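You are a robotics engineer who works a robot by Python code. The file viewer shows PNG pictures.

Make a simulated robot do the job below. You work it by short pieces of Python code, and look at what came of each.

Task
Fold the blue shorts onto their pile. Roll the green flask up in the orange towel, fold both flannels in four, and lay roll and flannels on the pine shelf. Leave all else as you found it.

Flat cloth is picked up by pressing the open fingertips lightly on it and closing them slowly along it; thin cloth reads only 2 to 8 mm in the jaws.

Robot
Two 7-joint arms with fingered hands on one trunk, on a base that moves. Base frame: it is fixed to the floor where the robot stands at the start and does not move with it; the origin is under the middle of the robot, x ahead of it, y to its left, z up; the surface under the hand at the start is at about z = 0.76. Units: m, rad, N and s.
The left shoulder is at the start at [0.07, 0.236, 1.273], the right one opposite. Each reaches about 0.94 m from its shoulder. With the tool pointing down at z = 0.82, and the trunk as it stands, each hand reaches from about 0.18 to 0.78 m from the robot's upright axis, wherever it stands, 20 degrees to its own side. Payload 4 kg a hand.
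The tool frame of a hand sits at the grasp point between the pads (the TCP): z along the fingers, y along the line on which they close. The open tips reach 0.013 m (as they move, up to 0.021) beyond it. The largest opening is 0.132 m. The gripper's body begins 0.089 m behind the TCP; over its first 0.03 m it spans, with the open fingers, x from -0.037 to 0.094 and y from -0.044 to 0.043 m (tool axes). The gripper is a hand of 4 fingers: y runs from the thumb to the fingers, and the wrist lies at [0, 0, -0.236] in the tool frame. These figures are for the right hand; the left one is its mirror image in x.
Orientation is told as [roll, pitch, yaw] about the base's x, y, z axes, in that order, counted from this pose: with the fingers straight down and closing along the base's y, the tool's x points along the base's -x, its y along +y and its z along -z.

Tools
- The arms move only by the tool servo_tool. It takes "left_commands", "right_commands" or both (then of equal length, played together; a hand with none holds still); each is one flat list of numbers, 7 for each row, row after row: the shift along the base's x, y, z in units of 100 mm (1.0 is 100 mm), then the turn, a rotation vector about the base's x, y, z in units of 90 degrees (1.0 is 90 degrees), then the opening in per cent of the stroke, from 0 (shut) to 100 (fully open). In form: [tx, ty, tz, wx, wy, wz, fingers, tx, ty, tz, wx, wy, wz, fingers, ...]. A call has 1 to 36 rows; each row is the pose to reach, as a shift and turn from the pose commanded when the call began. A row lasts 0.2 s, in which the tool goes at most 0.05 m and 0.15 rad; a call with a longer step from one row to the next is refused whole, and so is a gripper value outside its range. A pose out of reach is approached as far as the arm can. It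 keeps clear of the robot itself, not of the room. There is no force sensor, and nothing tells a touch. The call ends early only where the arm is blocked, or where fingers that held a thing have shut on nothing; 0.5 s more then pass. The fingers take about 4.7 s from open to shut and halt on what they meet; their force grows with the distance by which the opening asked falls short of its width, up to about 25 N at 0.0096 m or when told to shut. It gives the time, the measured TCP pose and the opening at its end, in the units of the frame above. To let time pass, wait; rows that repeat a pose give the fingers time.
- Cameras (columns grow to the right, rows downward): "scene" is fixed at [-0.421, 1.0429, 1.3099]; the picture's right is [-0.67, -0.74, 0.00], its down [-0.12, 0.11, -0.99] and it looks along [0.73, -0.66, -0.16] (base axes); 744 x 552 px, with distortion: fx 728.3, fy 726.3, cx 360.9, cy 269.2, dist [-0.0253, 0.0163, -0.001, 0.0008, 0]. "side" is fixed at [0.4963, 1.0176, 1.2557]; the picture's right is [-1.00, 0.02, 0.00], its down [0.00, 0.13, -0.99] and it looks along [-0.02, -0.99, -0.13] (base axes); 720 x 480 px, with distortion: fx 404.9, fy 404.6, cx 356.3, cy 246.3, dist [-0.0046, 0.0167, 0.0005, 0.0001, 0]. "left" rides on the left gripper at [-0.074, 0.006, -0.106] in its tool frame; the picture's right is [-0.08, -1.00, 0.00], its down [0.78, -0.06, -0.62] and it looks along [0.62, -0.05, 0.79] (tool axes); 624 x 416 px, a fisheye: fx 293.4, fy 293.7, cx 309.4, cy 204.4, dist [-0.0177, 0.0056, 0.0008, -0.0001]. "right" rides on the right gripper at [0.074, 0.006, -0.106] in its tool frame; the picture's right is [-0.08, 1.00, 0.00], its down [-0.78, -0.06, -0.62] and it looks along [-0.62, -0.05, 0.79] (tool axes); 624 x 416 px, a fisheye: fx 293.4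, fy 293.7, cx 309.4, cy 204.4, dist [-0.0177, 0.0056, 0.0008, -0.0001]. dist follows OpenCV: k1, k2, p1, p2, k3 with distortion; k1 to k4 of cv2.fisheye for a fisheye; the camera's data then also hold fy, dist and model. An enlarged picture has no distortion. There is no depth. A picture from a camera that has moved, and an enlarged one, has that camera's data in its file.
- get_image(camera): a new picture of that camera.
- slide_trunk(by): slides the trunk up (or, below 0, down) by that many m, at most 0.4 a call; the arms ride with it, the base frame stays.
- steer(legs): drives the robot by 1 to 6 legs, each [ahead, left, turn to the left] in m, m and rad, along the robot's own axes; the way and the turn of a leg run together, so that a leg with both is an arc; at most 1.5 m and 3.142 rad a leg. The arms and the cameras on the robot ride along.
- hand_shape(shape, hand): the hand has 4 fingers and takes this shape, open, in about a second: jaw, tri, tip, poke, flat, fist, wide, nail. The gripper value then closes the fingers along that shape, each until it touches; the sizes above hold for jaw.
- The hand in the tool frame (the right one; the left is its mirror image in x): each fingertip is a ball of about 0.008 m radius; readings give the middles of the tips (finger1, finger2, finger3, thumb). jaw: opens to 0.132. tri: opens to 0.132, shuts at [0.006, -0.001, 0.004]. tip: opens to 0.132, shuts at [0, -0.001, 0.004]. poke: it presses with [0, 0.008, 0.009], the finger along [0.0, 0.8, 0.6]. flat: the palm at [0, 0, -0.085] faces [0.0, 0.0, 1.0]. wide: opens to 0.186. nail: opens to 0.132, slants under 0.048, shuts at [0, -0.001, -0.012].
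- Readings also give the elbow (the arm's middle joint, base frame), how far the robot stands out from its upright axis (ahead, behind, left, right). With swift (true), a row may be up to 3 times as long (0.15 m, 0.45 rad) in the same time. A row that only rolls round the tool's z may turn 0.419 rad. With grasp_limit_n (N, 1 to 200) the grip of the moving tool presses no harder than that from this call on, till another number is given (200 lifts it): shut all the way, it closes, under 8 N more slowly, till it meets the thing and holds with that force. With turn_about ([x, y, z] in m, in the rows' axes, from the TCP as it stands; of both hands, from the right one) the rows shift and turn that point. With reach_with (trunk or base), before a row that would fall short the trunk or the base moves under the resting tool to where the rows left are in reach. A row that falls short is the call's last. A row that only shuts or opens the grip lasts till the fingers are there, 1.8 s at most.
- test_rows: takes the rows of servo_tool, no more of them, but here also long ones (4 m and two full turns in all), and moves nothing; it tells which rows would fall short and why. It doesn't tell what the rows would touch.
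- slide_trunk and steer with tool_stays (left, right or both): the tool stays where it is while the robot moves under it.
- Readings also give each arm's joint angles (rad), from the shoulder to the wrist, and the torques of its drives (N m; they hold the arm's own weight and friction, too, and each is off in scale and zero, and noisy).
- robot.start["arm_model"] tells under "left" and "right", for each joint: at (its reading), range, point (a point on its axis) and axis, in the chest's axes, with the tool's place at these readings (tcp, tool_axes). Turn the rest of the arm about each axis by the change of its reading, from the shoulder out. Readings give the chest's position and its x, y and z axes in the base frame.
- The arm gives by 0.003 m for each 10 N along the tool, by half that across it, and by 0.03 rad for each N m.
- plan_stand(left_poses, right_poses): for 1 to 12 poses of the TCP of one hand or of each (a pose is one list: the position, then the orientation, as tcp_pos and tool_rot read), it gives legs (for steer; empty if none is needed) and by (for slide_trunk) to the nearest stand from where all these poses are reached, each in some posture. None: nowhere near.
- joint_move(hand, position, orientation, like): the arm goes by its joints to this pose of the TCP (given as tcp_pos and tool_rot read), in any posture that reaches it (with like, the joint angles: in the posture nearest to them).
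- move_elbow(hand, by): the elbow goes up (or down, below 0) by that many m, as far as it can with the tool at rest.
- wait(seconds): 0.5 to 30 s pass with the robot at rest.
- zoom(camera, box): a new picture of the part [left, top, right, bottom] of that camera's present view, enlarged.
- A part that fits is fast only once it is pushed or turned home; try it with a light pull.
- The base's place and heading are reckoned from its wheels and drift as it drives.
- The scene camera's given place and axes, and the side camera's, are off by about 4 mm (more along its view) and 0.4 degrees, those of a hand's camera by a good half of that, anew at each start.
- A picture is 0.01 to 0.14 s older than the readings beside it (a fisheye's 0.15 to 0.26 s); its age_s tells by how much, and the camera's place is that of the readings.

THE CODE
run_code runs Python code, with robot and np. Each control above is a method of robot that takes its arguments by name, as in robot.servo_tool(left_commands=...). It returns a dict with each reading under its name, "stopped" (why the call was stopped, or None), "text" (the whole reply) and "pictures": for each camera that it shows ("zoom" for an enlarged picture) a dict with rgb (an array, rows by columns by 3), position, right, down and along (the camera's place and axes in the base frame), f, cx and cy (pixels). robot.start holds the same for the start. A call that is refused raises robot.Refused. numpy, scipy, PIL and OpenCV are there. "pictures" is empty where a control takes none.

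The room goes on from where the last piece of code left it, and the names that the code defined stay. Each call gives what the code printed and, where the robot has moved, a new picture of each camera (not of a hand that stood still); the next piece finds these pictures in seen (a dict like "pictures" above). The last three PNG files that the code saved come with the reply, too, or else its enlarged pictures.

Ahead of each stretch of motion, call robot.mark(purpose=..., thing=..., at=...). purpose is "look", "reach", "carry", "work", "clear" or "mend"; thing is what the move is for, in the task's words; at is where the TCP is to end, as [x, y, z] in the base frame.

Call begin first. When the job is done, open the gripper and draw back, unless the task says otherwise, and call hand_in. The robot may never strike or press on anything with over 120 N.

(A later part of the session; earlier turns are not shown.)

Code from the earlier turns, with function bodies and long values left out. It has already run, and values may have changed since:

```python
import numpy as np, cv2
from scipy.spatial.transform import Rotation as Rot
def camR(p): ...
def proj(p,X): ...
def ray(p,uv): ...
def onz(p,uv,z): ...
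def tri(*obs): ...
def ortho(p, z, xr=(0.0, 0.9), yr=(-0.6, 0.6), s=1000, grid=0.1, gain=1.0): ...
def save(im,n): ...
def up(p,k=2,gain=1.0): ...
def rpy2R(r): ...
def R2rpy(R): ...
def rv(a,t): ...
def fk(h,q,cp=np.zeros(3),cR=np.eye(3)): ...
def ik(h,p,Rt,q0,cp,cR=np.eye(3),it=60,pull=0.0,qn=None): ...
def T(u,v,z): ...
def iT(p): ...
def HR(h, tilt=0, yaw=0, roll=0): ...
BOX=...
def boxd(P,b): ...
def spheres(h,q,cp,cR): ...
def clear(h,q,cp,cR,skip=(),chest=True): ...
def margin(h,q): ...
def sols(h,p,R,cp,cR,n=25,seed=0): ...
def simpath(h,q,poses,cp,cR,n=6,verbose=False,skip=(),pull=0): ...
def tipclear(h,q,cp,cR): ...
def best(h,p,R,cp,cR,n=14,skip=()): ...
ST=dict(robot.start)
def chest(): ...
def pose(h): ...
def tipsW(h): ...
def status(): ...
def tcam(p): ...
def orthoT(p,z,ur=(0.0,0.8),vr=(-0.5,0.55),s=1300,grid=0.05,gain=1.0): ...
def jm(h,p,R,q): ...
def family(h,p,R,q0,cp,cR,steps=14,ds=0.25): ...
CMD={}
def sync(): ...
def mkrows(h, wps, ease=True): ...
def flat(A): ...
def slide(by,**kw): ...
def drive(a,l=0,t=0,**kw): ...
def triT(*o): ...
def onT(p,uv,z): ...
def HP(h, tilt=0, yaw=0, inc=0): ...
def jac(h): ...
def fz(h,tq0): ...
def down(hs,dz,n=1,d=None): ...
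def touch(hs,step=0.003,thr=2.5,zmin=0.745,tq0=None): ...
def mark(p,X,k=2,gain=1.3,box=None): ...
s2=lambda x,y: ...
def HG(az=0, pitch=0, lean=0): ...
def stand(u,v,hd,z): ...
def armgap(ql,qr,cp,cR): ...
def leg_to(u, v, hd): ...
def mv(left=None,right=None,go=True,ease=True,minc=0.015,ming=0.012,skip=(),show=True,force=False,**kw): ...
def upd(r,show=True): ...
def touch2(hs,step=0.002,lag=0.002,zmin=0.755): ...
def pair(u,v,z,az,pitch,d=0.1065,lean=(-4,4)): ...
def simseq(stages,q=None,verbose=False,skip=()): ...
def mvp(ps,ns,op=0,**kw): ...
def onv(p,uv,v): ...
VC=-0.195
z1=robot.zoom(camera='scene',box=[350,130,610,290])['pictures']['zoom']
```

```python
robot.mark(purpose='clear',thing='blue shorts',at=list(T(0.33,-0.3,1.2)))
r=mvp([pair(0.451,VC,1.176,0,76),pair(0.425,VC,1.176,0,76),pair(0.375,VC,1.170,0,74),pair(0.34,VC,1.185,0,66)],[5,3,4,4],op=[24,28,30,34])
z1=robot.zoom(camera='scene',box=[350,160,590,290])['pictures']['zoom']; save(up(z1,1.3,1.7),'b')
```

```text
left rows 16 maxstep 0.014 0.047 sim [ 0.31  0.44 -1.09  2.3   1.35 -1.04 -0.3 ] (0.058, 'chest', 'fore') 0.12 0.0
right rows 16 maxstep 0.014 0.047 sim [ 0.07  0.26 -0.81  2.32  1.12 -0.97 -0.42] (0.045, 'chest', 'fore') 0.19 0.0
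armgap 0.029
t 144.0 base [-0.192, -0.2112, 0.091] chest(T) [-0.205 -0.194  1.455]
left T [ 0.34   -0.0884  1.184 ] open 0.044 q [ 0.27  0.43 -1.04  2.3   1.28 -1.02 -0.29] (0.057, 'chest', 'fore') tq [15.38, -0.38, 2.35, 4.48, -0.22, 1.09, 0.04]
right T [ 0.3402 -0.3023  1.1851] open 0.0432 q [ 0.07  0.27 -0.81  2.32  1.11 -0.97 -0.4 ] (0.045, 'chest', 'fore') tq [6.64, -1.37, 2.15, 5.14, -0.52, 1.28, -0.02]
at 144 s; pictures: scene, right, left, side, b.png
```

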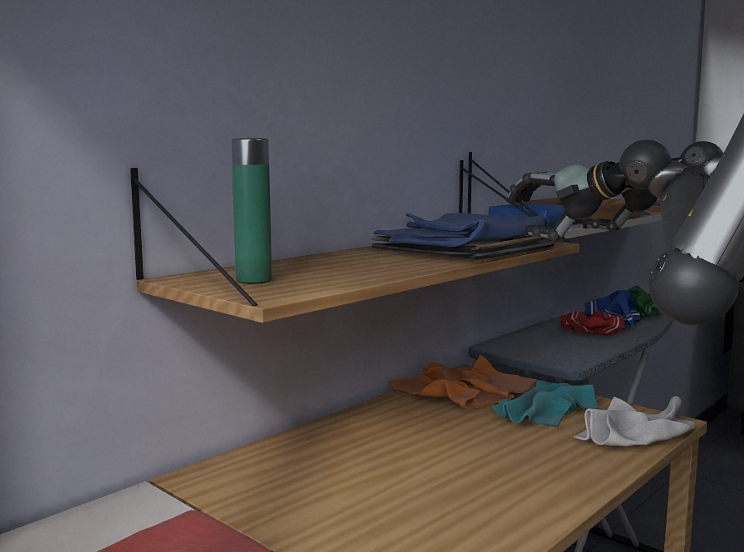

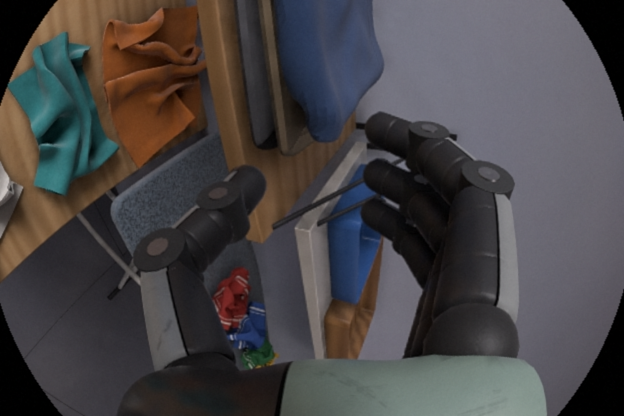

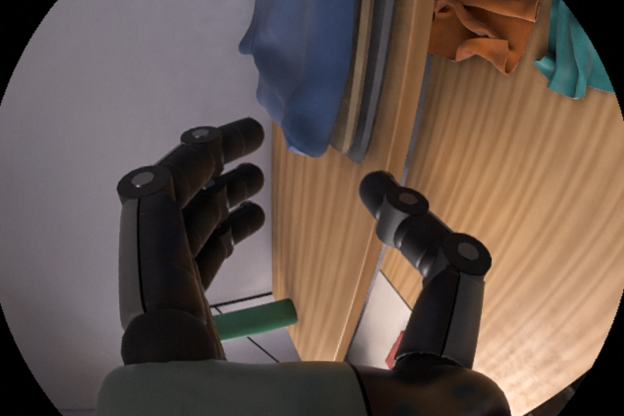

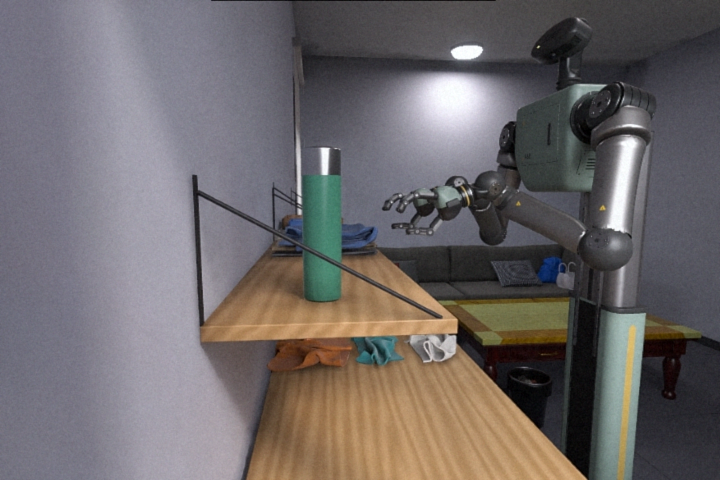

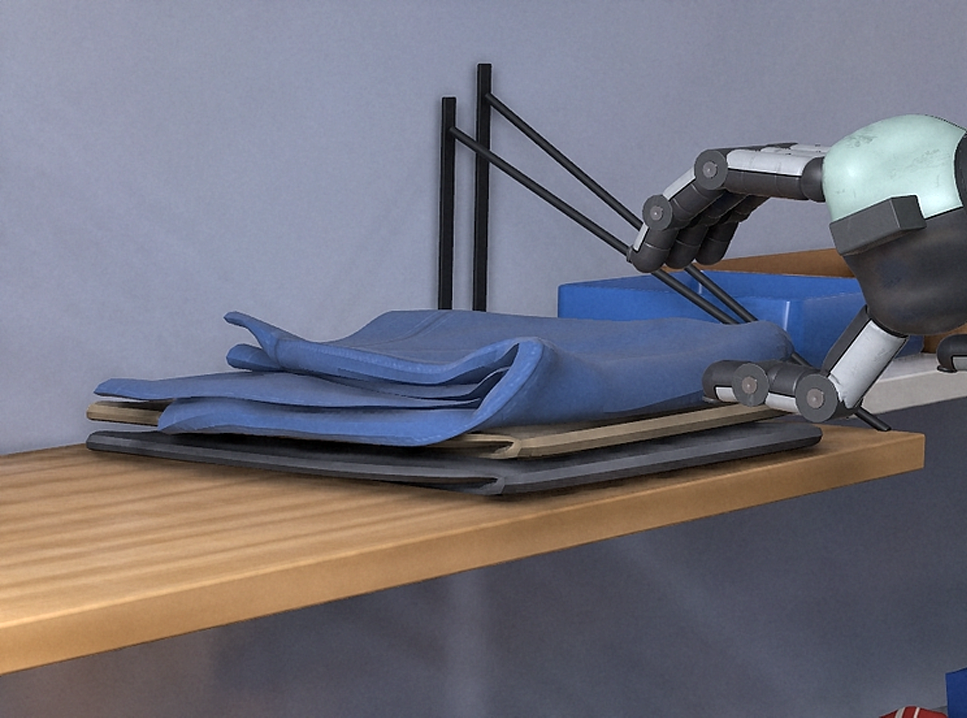

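```python
P11=dict(seen)
z2=robot.zoom(camera='side',box=[265,195,390,275])['pictures']['zoom']; save(up(z2,1.3,1.3),'a')
save(orthoT(P11['right'],0.775,(0.05,0.75),(-0.47,-0.08),1600,gain=1.4),'b')
z3=robot.zoom(camera='right',box=[0,0,230,230])['pictures']['zoom']; save(up(z3,1.5,1.5),'c')
```

```text
at 144 s; pictures: a.png, b.png, c.png
```

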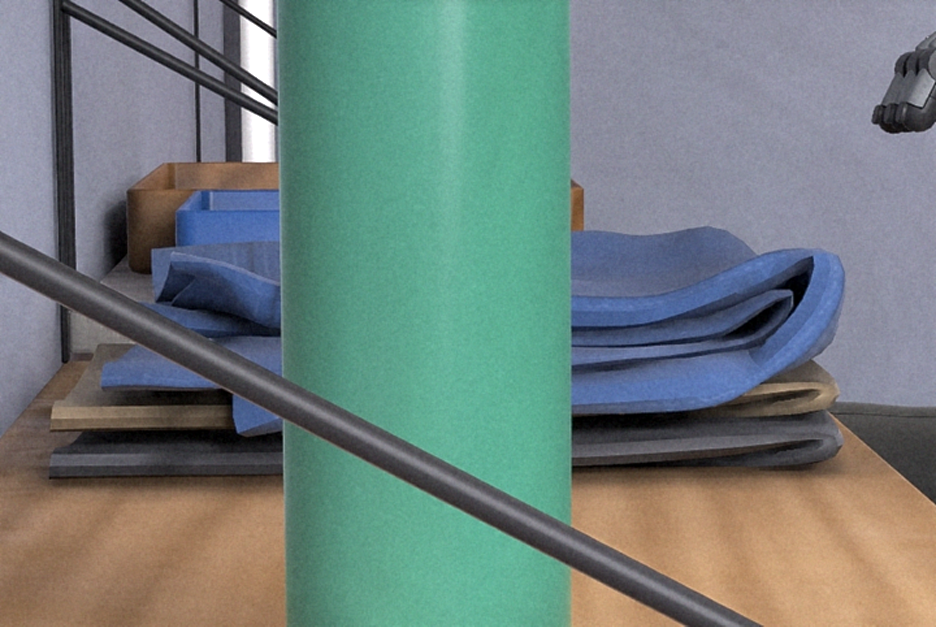

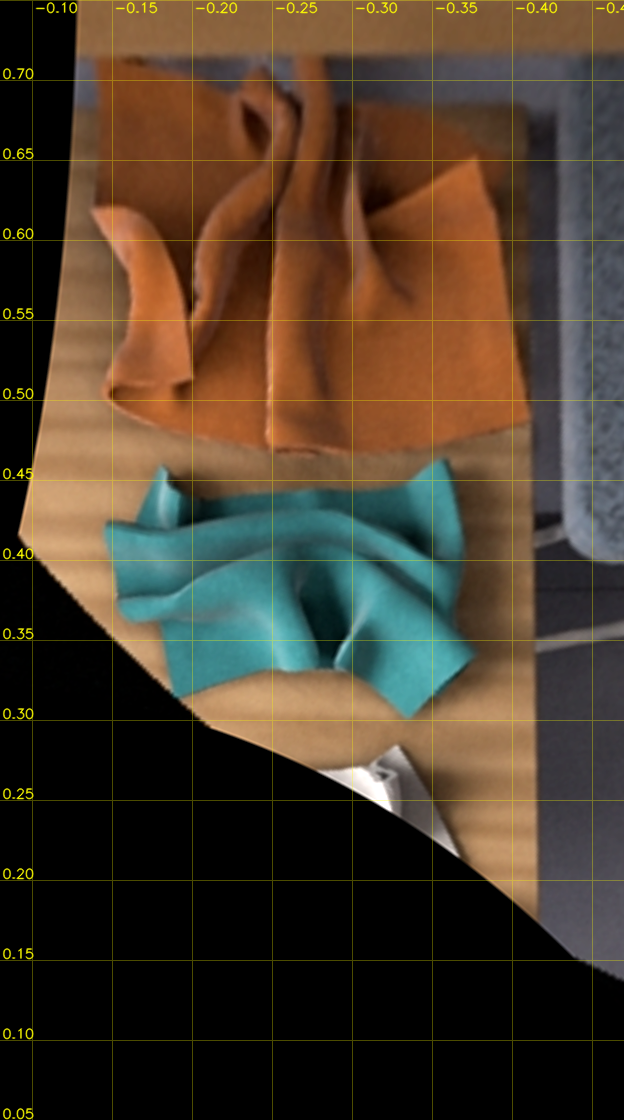

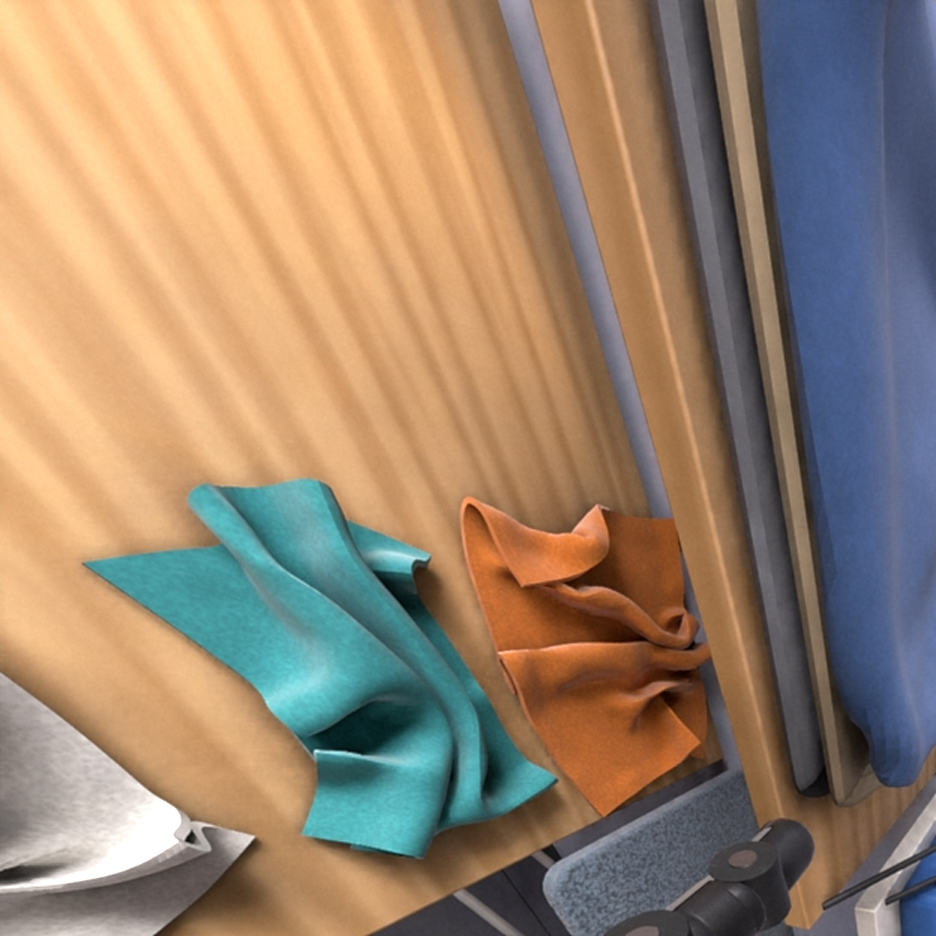

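```python
robot.mark(purpose='work',thing='blue shorts',at=list(T(0.452,-0.3,1.158)))
r=mvp([pair(0.385,VC,1.225,0,54,d=0.108),pair(0.455,VC,1.215,0,42,d=0.108),pair(0.452,VC,1.185,0,40,d=0.108),pair(0.448,VC,1.158,0,40,d=0.108)],[4,4,2,3],op=[18,4,4,4])
z1=robot.zoom(camera='scene',box=[350,160,590,290])['pictures']['zoom']; save(up(z1,1.3,1.7),'b')
```

```text
left rows 13 maxstep 0.023 0.069 sim [ 0.47 -0.4  -0.19  1.74  1.47 -1.22 -1.37] (0.032, 'chest', 'fore') 0.0 0.033
right rows 13 maxstep 0.023 0.069 sim [ 0.46 -0.4  -0.17  1.75  1.47 -1.21 -1.38] (0.029, 'chest', 'fore') 0.0 0.034
armgap 0.021
TEST ["left hand would fall short: row 3, 4, 5, 6, 7, 8, 9, 10, 11, 12, 13 (row 3: the arm would meet the robot's body; short by 0.009 m and 0.035 rad; another posture of the arm reaches the last pose; with reach_with the robot looks for a place from which the rows are in reach)", "right hand would fall short: row 3, 4, 5, 6, 7, 8, 9, 10, 11, 12, 13 (row 3: the arm would meet the robot's body; short by 0.009 m and 0.035 rad; another posture of the arm reaches the last pose; with reach_with the robot looks for a place from which the rows are in reach)"]
NOT RUN
at 144 s; pictures: scene, side, b.png
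```

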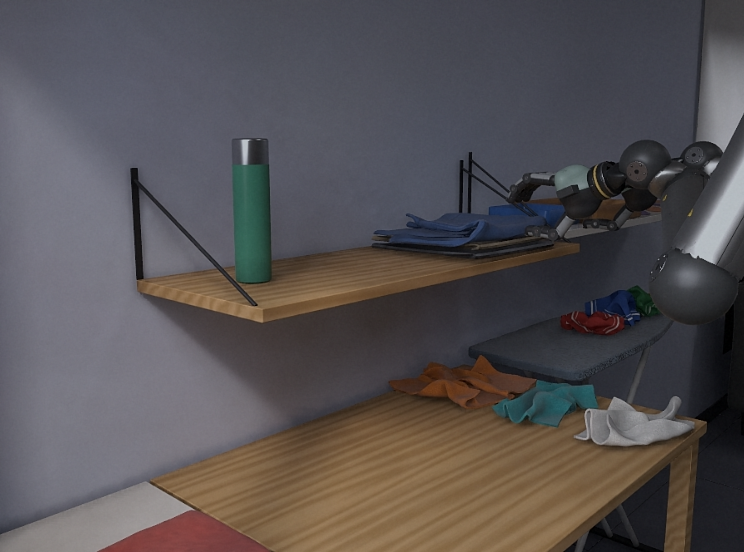

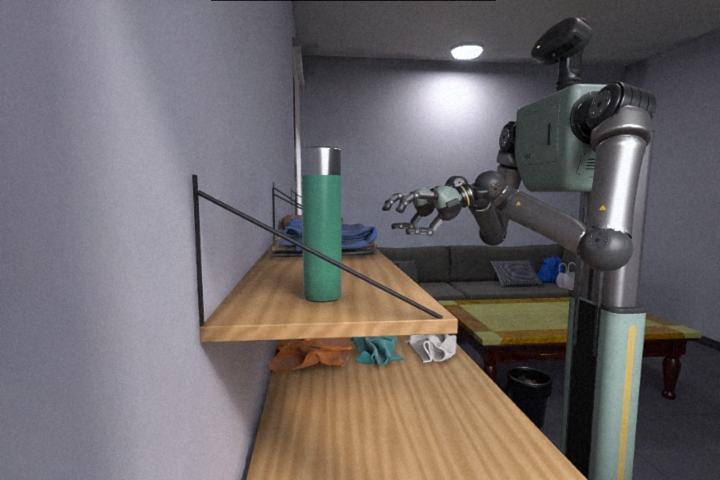

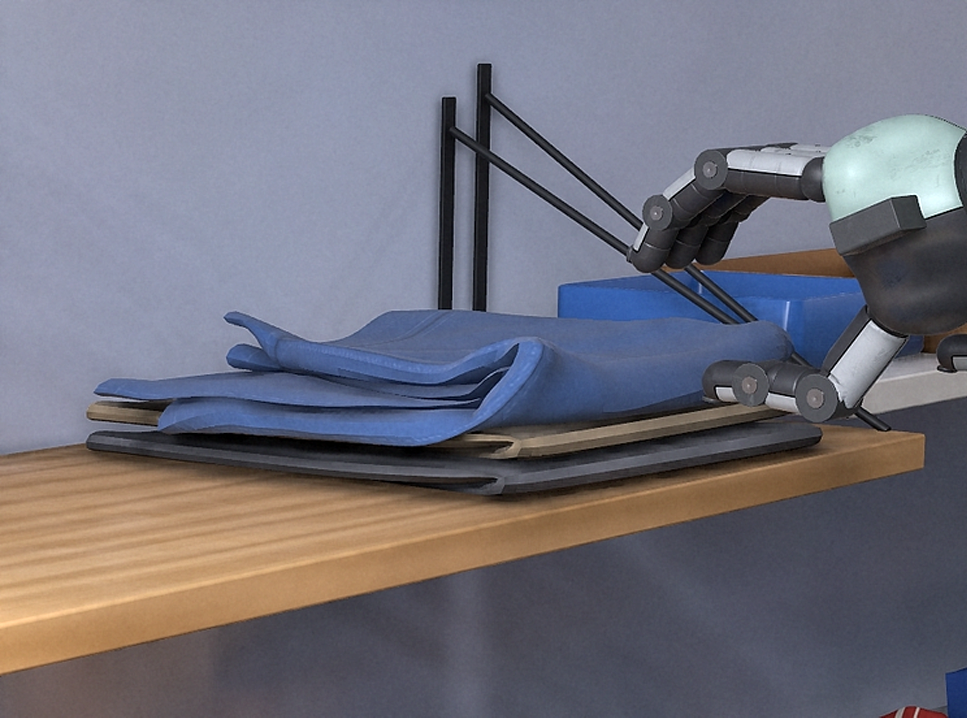

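```python
def two(u,z,pitch,toe,vl=-0.087,vr=-0.303,lean=4): return {'left':(T(u,vl,z),HG(-toe,pitch,-lean)),'right':(T(u,vr,z),HG(toe,pitch,lean))}
for toe in [10,20]:
    t=mvp([two(0.39,1.225,68,toe*0.7),two(0.455,1.215,54,toe),two(0.452,1.185,44,toe),two(0.448,1.158,42,toe)],[4,4,3,3],op=[18,4,4,4],go=False)
```

```text
left rows 14 maxstep 0.022 0.081 sim [ 0.41 -0.16  0.09  1.84 -1.12 -1.5   0.84] (0.061, 'chest', 'fore') 0.18 0.0
right rows 14 maxstep 0.022 0.081 sim [ 0.34 -0.17  0.03  1.9  -0.66 -1.51  0.44] (0.045, 'rodR', 'palm') 0.2 0.0
armgap 0.032
TEST ['every row is in reach']
left rows 14 maxstep 0.022 0.084 sim [ 0.72  0.46 -0.5   1.78 -1.34 -0.88  1.64] (0.063, 'chest', 'fore') 0.08 0.0
right rows 14 maxstep 0.022 0.084 sim [ 0.66  0.39 -0.37  1.77 -1.42 -0.94  1.6 ] (0.034, 'rodR', 'palm') 0.0 0.0
armgap 0.036
TEST ['every row is in reach']
at 144 s; pictures: scene, side
```

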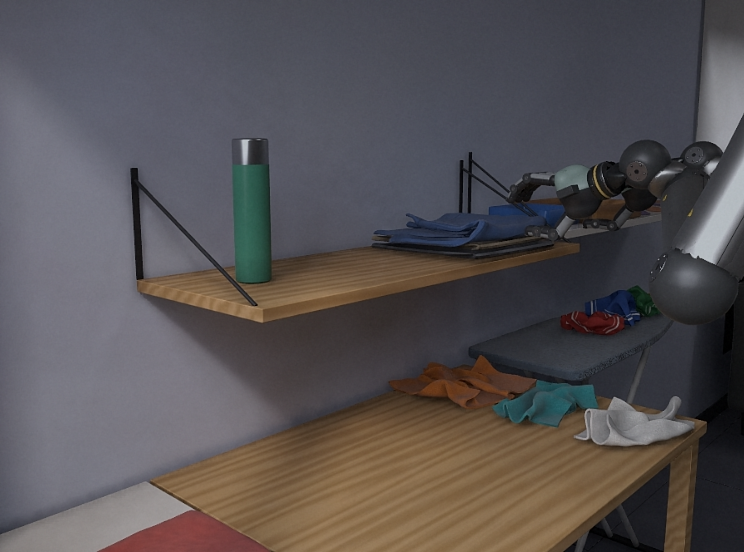

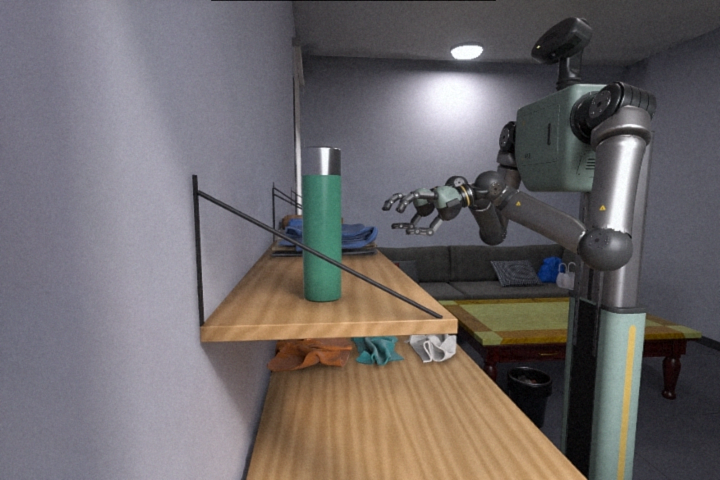

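```python
r=mvp([two(0.39,1.232,68,6),two(0.455,1.225,54,8),two(0.454,1.19,44,8),two(0.449,1.158,42,8)],[4,4,3,4],op=[18,4,4,4])
z1=robot.zoom(camera='scene',box=[350,160,590,290])['pictures']['zoom']; save(up(z1,1.3,1.7),'b')
```

```text
left rows 15 maxstep 0.023 0.081 sim [ 0.35 -0.12 -0.03  1.88 -0.66 -1.5   0.53] (0.06, 'chest', 'fore') 0.21 0.0
right rows 15 maxstep 0.023 0.081 sim [ 0.32 -0.11 -0.09  1.91 -0.3  -1.51  0.24] (0.047, 'rodR', 'palm') 0.19 0.0
armgap 0.032
t 147.4 base [-0.192, -0.2112, 0.091] chest(T) [-0.204 -0.194  1.454]
left T [ 0.4485 -0.0868  1.1578] open 0.0057 q [ 0.33 -0.12 -0.06  1.91 -0.52 -1.51  0.41] (0.092, 'chest', 'fore') tq [21.99, -2.7, -1.05, 4.64, 0.34, 0.54, 0.09]
right T [ 0.4492 -0.3037  1.1586] open 0.0062 q [ 0.31 -0.11 -0.1   1.93 -0.27 -1.51  0.21] (0.048, 'rodR', 'palm') tq [11.42, -3.4, -0.2, 5.09, 0.18, 0.48, -0.01]
at 147 s; pictures: scene, right, left, side, b.png
```

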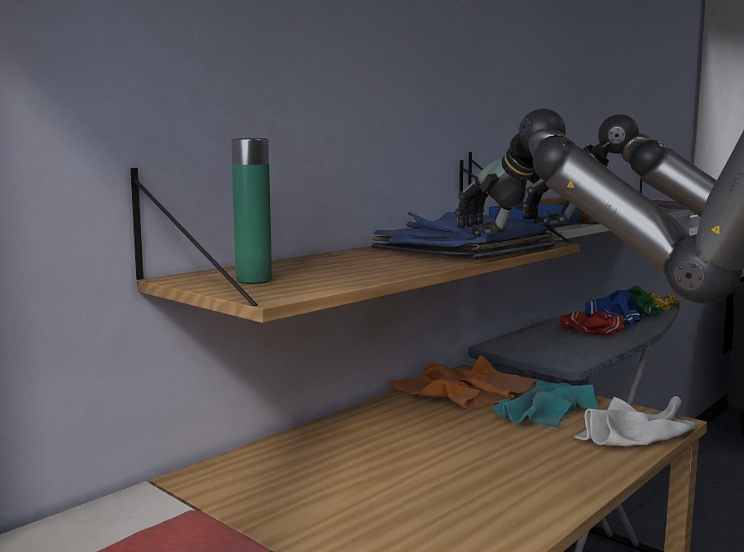

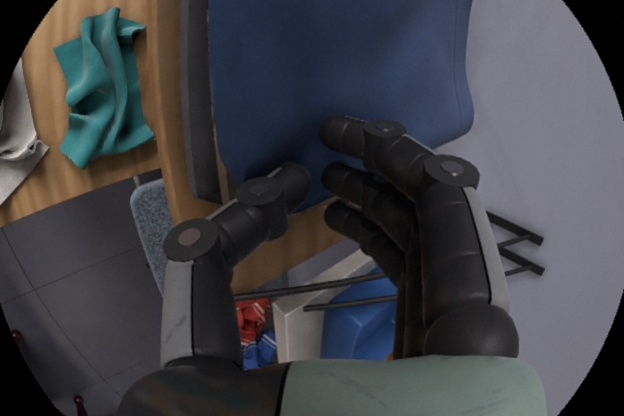

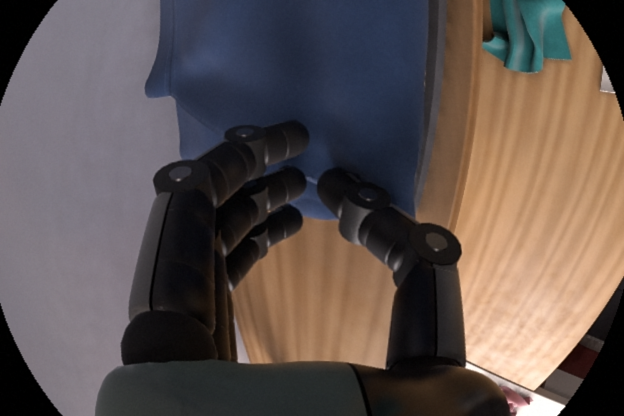

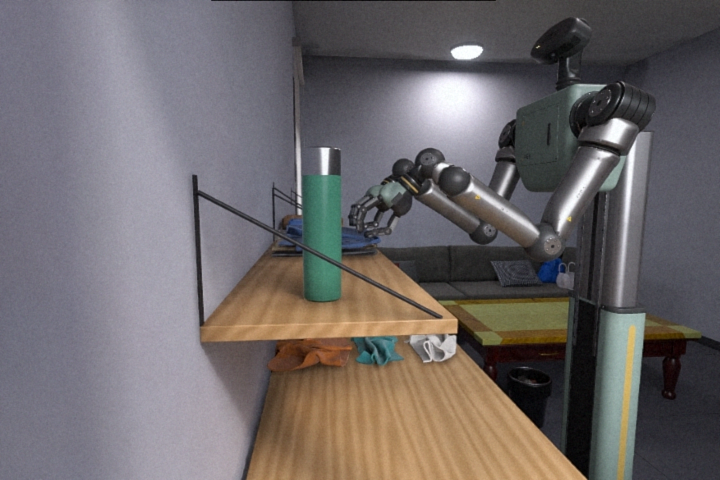

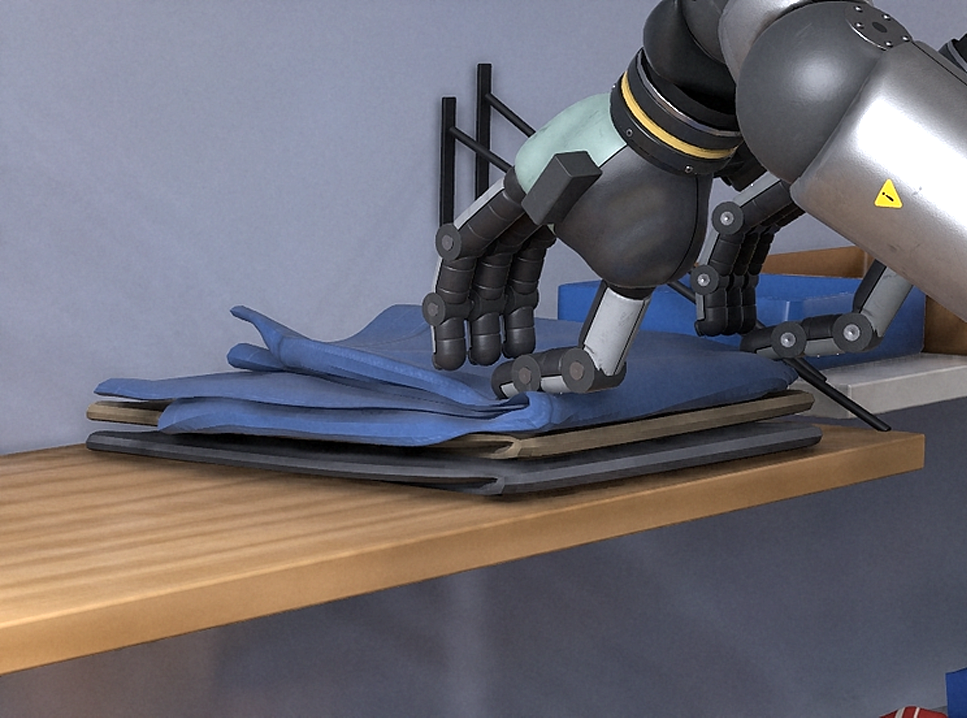

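```python
robot.mark(purpose='clear',thing='blue shorts',at=list(T(0.33,-0.33,1.215)))
r=mv(left=[(T(0.445,-0.087,1.20),HG(-8,45,-4),10,3),(T(0.335,-0.11,1.215),HG(-14,50,-4),30,6)],right=[(T(0.445,-0.303,1.20),HG(8,45,4),10,3),(T(0.335,-0.35,1.215),HG(8,50,4),30,6)])
P12={k:robot.get_image(camera=k)['pictures'][k] for k in ['left','right']}
z1=robot.zoom(camera='scene',box=[350,160,590,290])['pictures']['zoom']; save(up(z1,1.3,1.7),'b')
if r and not r['stopped']:
    robot.mark(purpose='reach',thing='orange towel',at=list(T(0.51,-0.19,0.785)))
    r=slide(-0.305)
```

```text
left rows 9 maxstep 0.027 0.031 sim [ 0.04 -0.36 -0.02  2.35 -0.62 -1.59  0.21] (0.034, 'chest', 'fore') 0.04 0.0
right rows 9 maxstep 0.029 0.022 sim [ 0.03 -0.34  0.07  2.42 -0.31 -1.6  -0.08] (0.032, 'chest', 'fore') 0.06 0.0
armgap 0.054
t 150.8 base [-0.192, -0.2112, 0.091] chest(T) [-0.205 -0.194  1.454]
left T [ 0.335  -0.1099  1.2154] open 0.0394 q [ 0.05 -0.14 -0.23  2.37 -0.11 -1.57  0.01] (0.041, 'chest', 'fore') tq [14.55, -4.96, -1.08, 4.39, 0.06, 0.96, -0.02]
right T [ 0.3345 -0.3512  1.2155] open 0.0397 q [ 0.03 -0.14 -0.1   2.42  0.09 -1.6  -0.21] (0.04, 'chest', 'fore') tq [7.56, -2.37, -0.66, 4.69, -0.22, 0.91, 0.0]
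t 155.1 base [-0.192, -0.2112, 0.091] chest(T) [-0.206 -0.194  1.15 ]
left T [ 0.3339 -0.1097  0.9106] open 0.0394 q [ 0.05 -0.14 -0.23  2.37 -0.12 -1.57  0.01] (0.04, 'chest', 'fore') tq [14.37, -5.0, -1.04, 4.32, 0.07, 0.98, -0.03]
right T [ 0.3344 -0.3504  0.9115] open 0.0397 q [ 0.03 -0.14 -0.1   2.42  0.07 -1.6  -0.2 ] (0.039, 'chest', 'fore') tq [6.87, -2.47, -0.58, 4.34, -0.23, 1.15, -0.02]
at 155 s; pictures: scene, right, left, side, b.png
```

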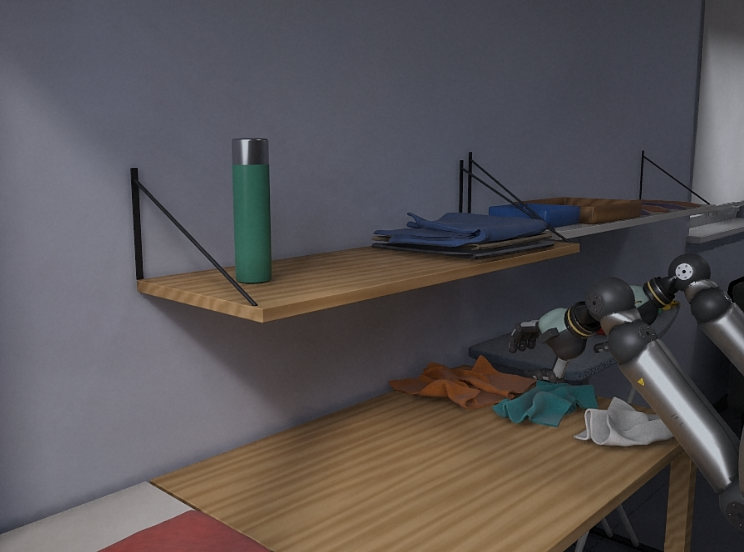

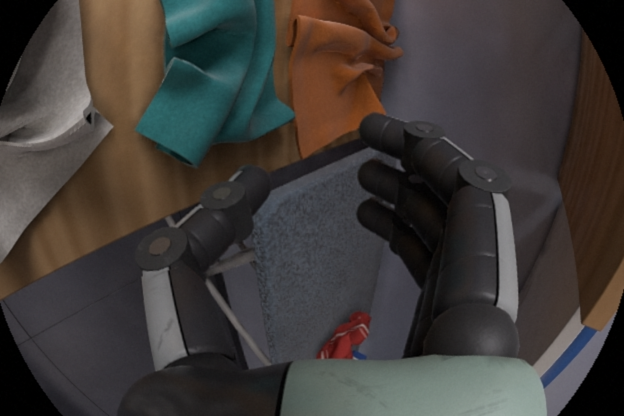

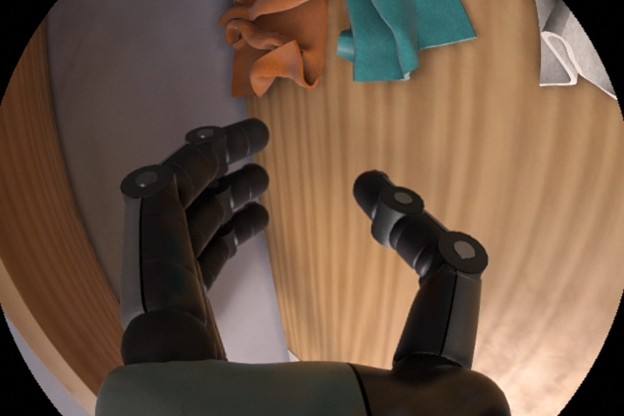

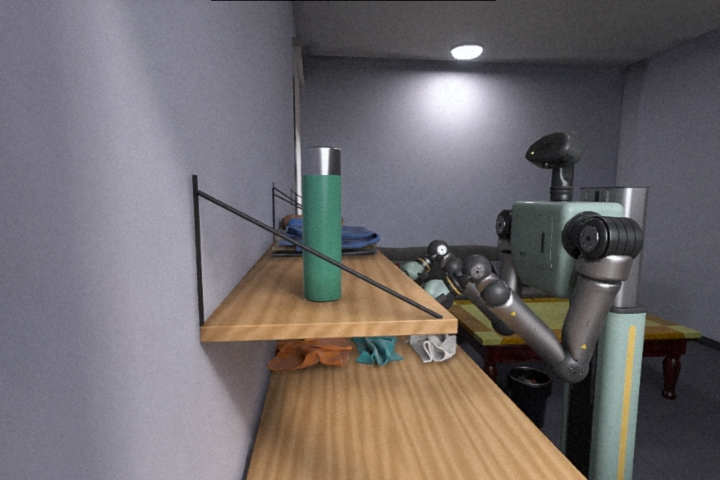

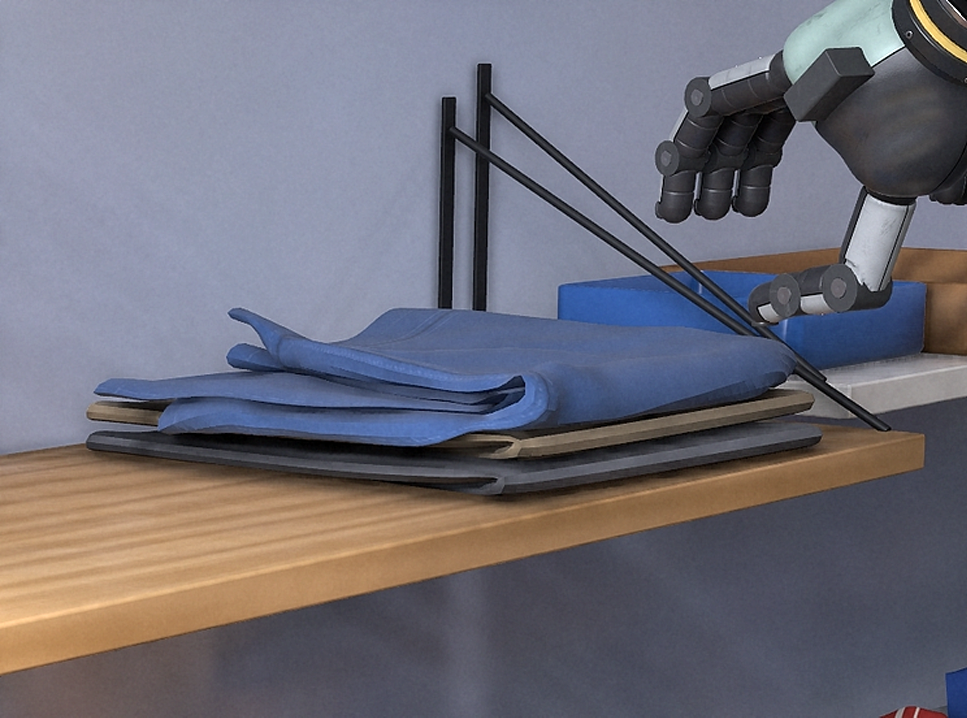

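```python
P13=dict(seen)
zl=robot.zoom(camera='left',box=[215,0,375,120])['pictures']['zoom']; zr=robot.zoom(camera='right',box=[240,0,430,190])['pictures']['zoom']
save(np.hstack([up(zl,1,1.7)[:600] if zl['rgb'].shape[0]>=600 else np.pad(up(zl,1,1.7),((0,600-zl['rgb'].shape[0]),(0,0),(0,0))),up(zr,1,1.8)[:600]]),'a')
zs=robot.zoom(camera='scene',box=[380,340,550,425])['pictures']['zoom']; zd=robot.zoom(camera='side',box=[265,325,385,385])['pictures']['zoom']
save(np.vstack([up(zs,1,1.9)[100:480,:720],up(zd,1,1.5)]),'b'); print(zl['rgb'].shape,zr['rgb'].shape,zd['rgb'].shape)
```

```text
(624, 624, 3) (624, 624, 3) (482, 720, 3)
at 155 s; pictures: a.png, b.png
```

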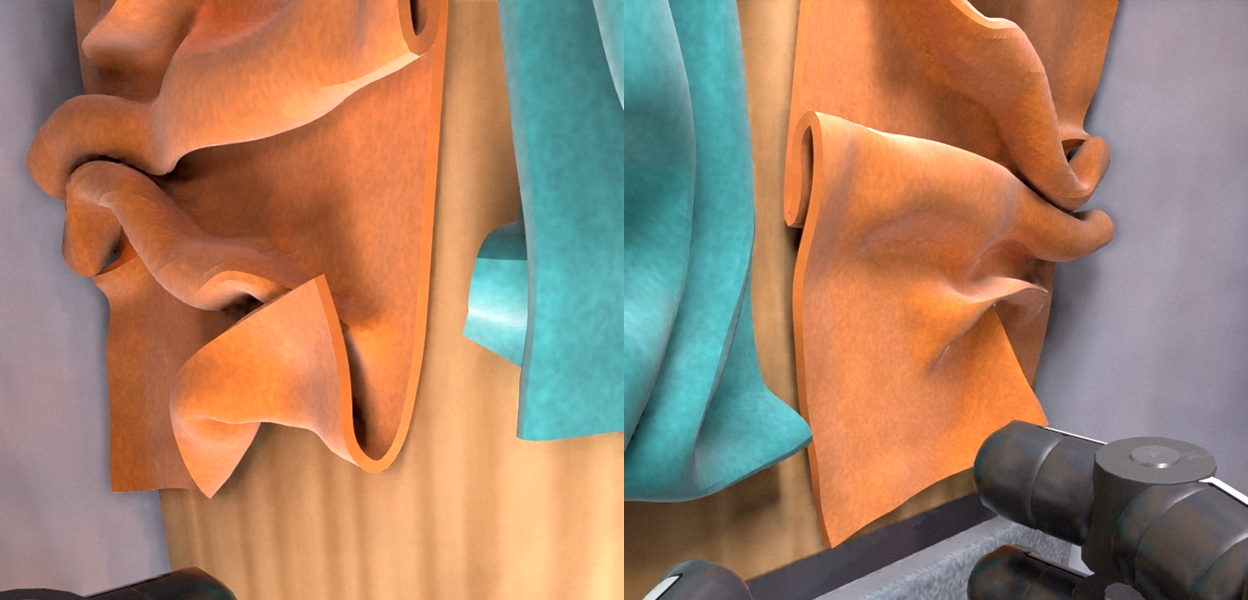

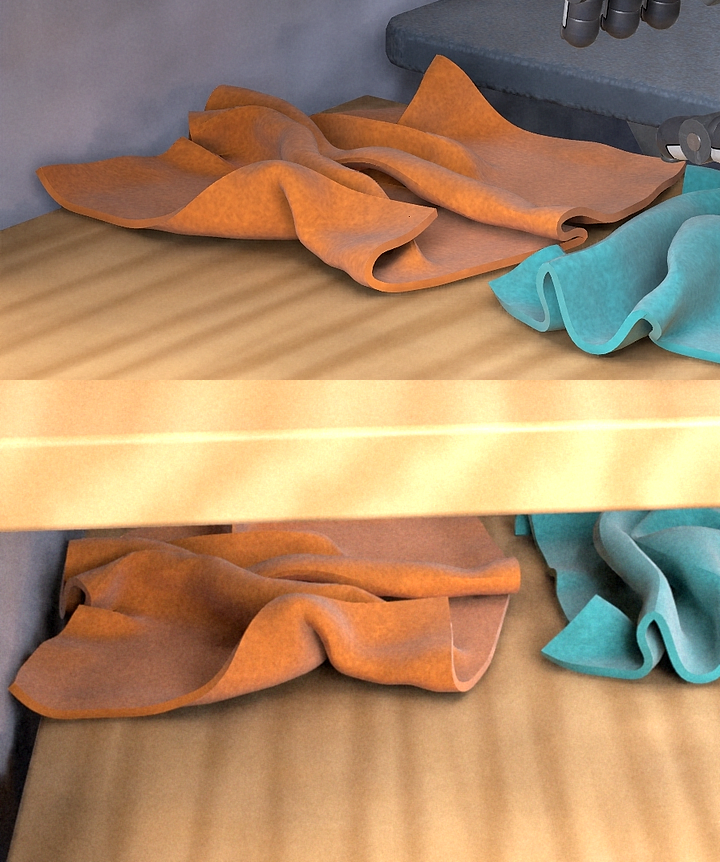

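```python
z3c=z3; s3=lambda x,y:(x/1.5,y/1.5)
print('C1',triT((zl,(323,276)),(zs,(437,310))),triT((zl,(323,276)),(zd,(448,217))),triT((zl,(323,276)),(z3c,s3(522,586))))
print('loop',triT((zl,(373,470)),(zs,(374,375))),triT((zl,(373,470)),(z3c,s3(470,499))))
print('C2',triT((zr,(830-624,547)),(zs,(686,262))),triT((zr,(830-624,547)),(z3c,s3(604,816))))
print('pleat',triT((zr,(812-624,112)),(zl,(418,55))),triT((zr,(812-624,112)),(z3c,s3(499,652))))
print('teal far right corner',triT((zr,(811-624,436)),(z3c,s3(557,781))),'teal far-left',triT((zl,(465,336)),(z3c,s3(430,558))))
print('teal ridge left',triT((zl,(520,438)),(z3c,s3(325,481))))
print('iron corner',onT(P13['right'],[(258,200),(380,150)],0.80),onv(P13['scene'],[(583,373),(470,349)],-0.46), triT((P13['right'],(256,205)),(P11['right'],(113,205)),(P13['scene'],(583,373))))
print('table right edge',onT(P13['right'],[(0,298),(160,217),(330,152)],0.754))
```

```text
C1 (array([ 0.5031, -0.2055,  0.789 ]), [0.0095, 0.0095]) (array([ 0.5071, -0.2097,  0.7797]), [0.0049, 0.0049]) (array([ 0.5137, -0.2054,  0.7717]), [0.0047, 0.0047])
loop (array([ 0.5021, -0.149 ,  0.7726]), [0.0073, 0.0073]) (array([ 0.5157, -0.1455,  0.7541]), [0.0044, 0.0044])
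C2 (array([ 0.4825, -0.4054,  0.7768]), [0.003, 0.003]) (array([ 0.4984, -0.4164,  0.7587]), [0.0021, 0.0021])
pleat (array([ 0.4559, -0.2481,  0.7826]), [0.0047, 0.0047]) (array([ 0.4697, -0.2467,  0.7766]), [0.0009, 0.0009])
teal far right corner (array([ 0.4565, -0.3543,  0.7871]), [0.0031, 0.0031]) teal far-left (array([ 0.4667, -0.1837,  0.7534]), [0.0029, 0.0029])
teal ridge left (array([ 0.4185, -0.1515,  0.7844]), [0.0045, 0.0045])
iron corner [[ 0.3922 -0.4158  0.8   ]
 [ 0.6238 -0.4209  0.8   ]] [[ 0.3971 -0.46    0.8004]
 [ 0.7119 -0.46    0.7984]] (array([ 0.3875, -0.4219,  0.8107]), [0.008, 0.0102, 0.0079])
table right edge [[ 0.1436 -0.4217  0.754 ]
 [ 0.3131 -0.4181  0.754 ]
 [ 0.561  -0.4208  0.754 ]]
at 155 s; pictures: none, as the robot has not moved
```

```python
BOX['iron']=([0.38,-1.5,0.765],[0.72,-0.425,0.802])
wl=[(T(0.42,-0.14,0.875),HP('left',48,14,-35),42,10),(T(0.50,-0.17,0.83),HP('left',42,12,2),48,6),(T(0.528,-0.182,0.805),HP('left',37,10,10),50,4)]
wl[0]=(T(0.42,-0.135,0.885),HG(28,40,-32),42,9)
wr=[(T(0.44,-0.372,0.85),HG(4,42,1),32,8),(T(0.515,-0.378,0.808),HG(2,30,0),36,6),(T(0.532,-0.378,0.783),HG(0,14,0),42,5)]
t=mv(left=wl,right=wr,go=False)
cp,cR=chest()
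print(simpath('right',np.array(ST['right_joint angles']),[w[:2] for w in wr]+[(T(0.536,-0.378,0.773),HG(0,2,0)),(T(0.536,-0.378,0.768),HG(0,1,0))],cp,cR,verbose=True)[1:])
print(simpath('left',np.array(ST['left_joint angles']),[w[:2] for w in wl]+[(T(0.528,-0.182,0.775),HP('left',35,10,10)),(T(0.525,-0.16,0.80),HP('left',42,10,0))],cp,cR,verbose=True)[1:])
```

```text
left rows 19 maxstep 0.019 0.231 sim [ 0.69 -0.18 -0.65  1.23  0.8  -1.32  1.3 ] (0.033, 'shelf', 'wrist') 0.16 0.0
right rows 19 maxstep 0.021 0.073 sim [ 0.77 -0.04 -0.1   1.14  0.1  -1.67  0.01] (0.011, 'shelf', 'wrist') 0.11 0.0
armgap 0.057
TEST ['every row is in reach']
    [ 0.44  -0.372  0.85 ] [ 0.27 -0.01 -0.12  1.98  0.09 -1.52 -0.03] (0.074, 'table', 'fore') 0.0 [-0.01 -0.42  0.82]
    [ 0.515 -0.378  0.808] [ 0.54 -0.02 -0.12  1.53  0.1  -1.55 -0.  ] (0.011, 'shelf', 'wrist') 0.0 [ 0.07 -0.42  0.87]
    [ 0.532 -0.378  0.783] [ 0.77 -0.04 -0.1   1.14  0.1  -1.67  0.01] (0.012, 'shelf', 'wrist') 0.0 [ 0.13 -0.41  0.92]
    [ 0.536 -0.378  0.773] [ 0.99 -0.06 -0.06  0.74  0.08 -1.69  0.01] (0.015, 'shelf', 'wrist') 0.0 [ 0.17 -0.4   0.98]
    [ 0.536 -0.378  0.768] [ 1.01 -0.07 -0.05  0.68  0.08 -1.68  0.01] (0.02, 'shelf', 'wrist') 0.0 [ 0.17 -0.4   0.99]
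((0.009, 'shelf', 'wrist'), 0.16, np.float64(0.0))
    [ 0.42  -0.135  0.885] [ 0.26 -0.04 -0.36  2.05  0.1  -1.44  0.55] (0.067, 'shelf', 'cam') 0.0 [-0.02  0.02  0.82]
    [ 0.5  -0.17  0.83] [ 0.5  -0.15 -0.48  1.56  0.63 -1.33  1.23] (0.04, 'shelf', 'wrist') 0.0 [ 0.05 -0.03  0.86]
    [ 0.528 -0.182  0.805] [ 0.69 -0.16 -0.66  1.24  0.77 -1.34  1.35] (0.035, 'shelf', 'wrist') 0.0 [ 0.1  -0.03  0.9 ]
    [ 0.528 -0.182  0.775] [ 0.67 -0.19 -0.62  1.17  0.72 -1.29  1.36] (0.059, 'shelf', 'wrist') 0.0 [ 0.09 -0.04  0.9 ]
    [ 0.525 -0.16   0.8  ] [ 0.49 -0.22 -0.33  1.45  0.49 -1.22  1.25] (0.053, 'shelf', 'wrist') 0.0 [ 0.05 -0.04  0.87]
((0.034, 'shelf', 'wrist'), 0.18, np.float64(0.0))
at 155 s; pictures: scene, side
```

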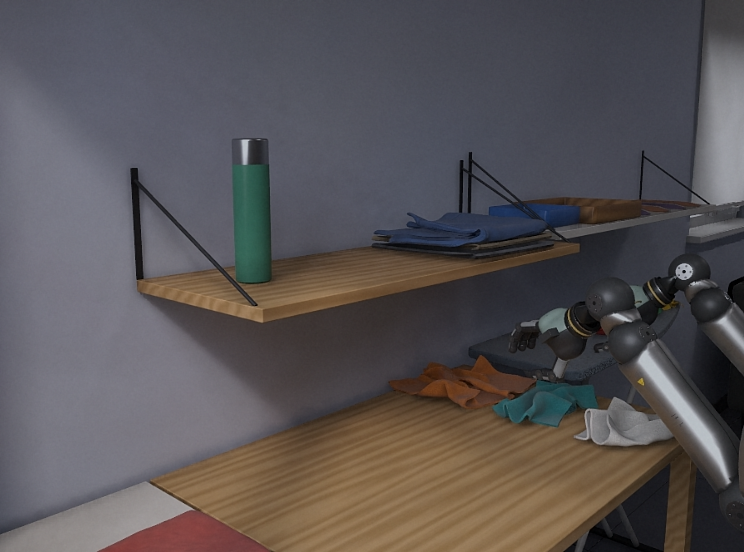

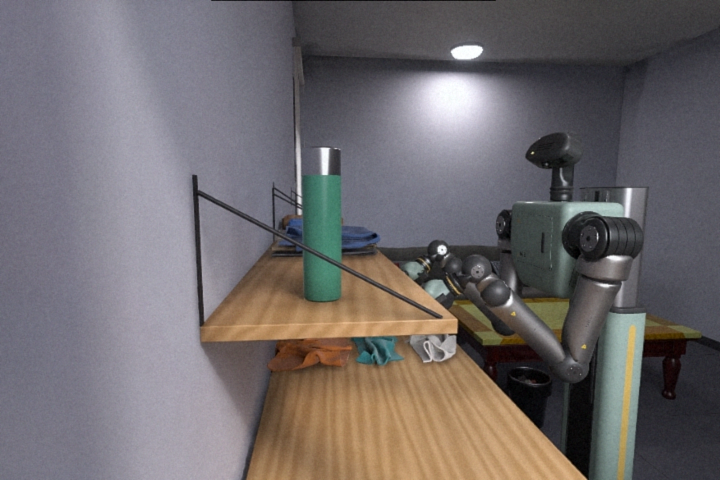

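```python
def sl(Ra,Rb,s): return Rot.from_rotvec(s*Rot.from_matrix(Rb@Ra.T).as_rotvec()).as_matrix()@Ra
Ra=CMD['left'][1]; Rb=HP('left',37,15,10)
wl=[(T(0.41,-0.135,0.885),sl(Ra,Rb,0.42),40,8),(T(0.49,-0.17,0.84),sl(Ra,Rb,0.82),48,7),(T(0.526,-0.182,0.808),Rb,50,5)]
wr=[(T(0.43,-0.370,0.853),HG(4,44,1),30,10),(T(0.485,-0.376,0.822),HG(3,39,0),30,6),(T(0.51,-0.378,0.80),HG(2,32,0),32,4)]
r=mv(left=wl,right=wr,minc=0.012)
```

```text
left rows 20 maxstep 0.015 0.110 sim [ 0.66 -0.1  -0.63  1.34  0.48 -1.37  1.52] (0.031, 'shelf', 'wrist') 0.16 0.0
right rows 20 maxstep 0.015 0.041 sim [ 0.5  -0.01 -0.12  1.57  0.09 -1.51  0.  ] (0.025, 'shelf', 'wrist') 0.1 0.0
armgap 0.053
t 160.4 base [-0.192, -0.2112, 0.091] chest(T) [-0.204 -0.194  1.15 ]
left T [ 0.5264 -0.1823  0.8066] open 0.064 q [ 0.65 -0.1  -0.63  1.35  0.52 -1.37  1.48] (0.034, 'shelf', 'wrist') tq [29.63, -6.79, 1.47, 5.4, 0.08, 0.81, -0.07]
right T [ 0.5107 -0.3788  0.7994] open 0.0413 q [ 0.48 -0.02 -0.12  1.59  0.1  -1.5  -0.02] (0.026, 'shelf', 'wrist') tq [14.74, -1.65, 0.39, 6.05, 0.13, 0.8, 0.0]
at 160 s; pictures: scene, right, left, side
```

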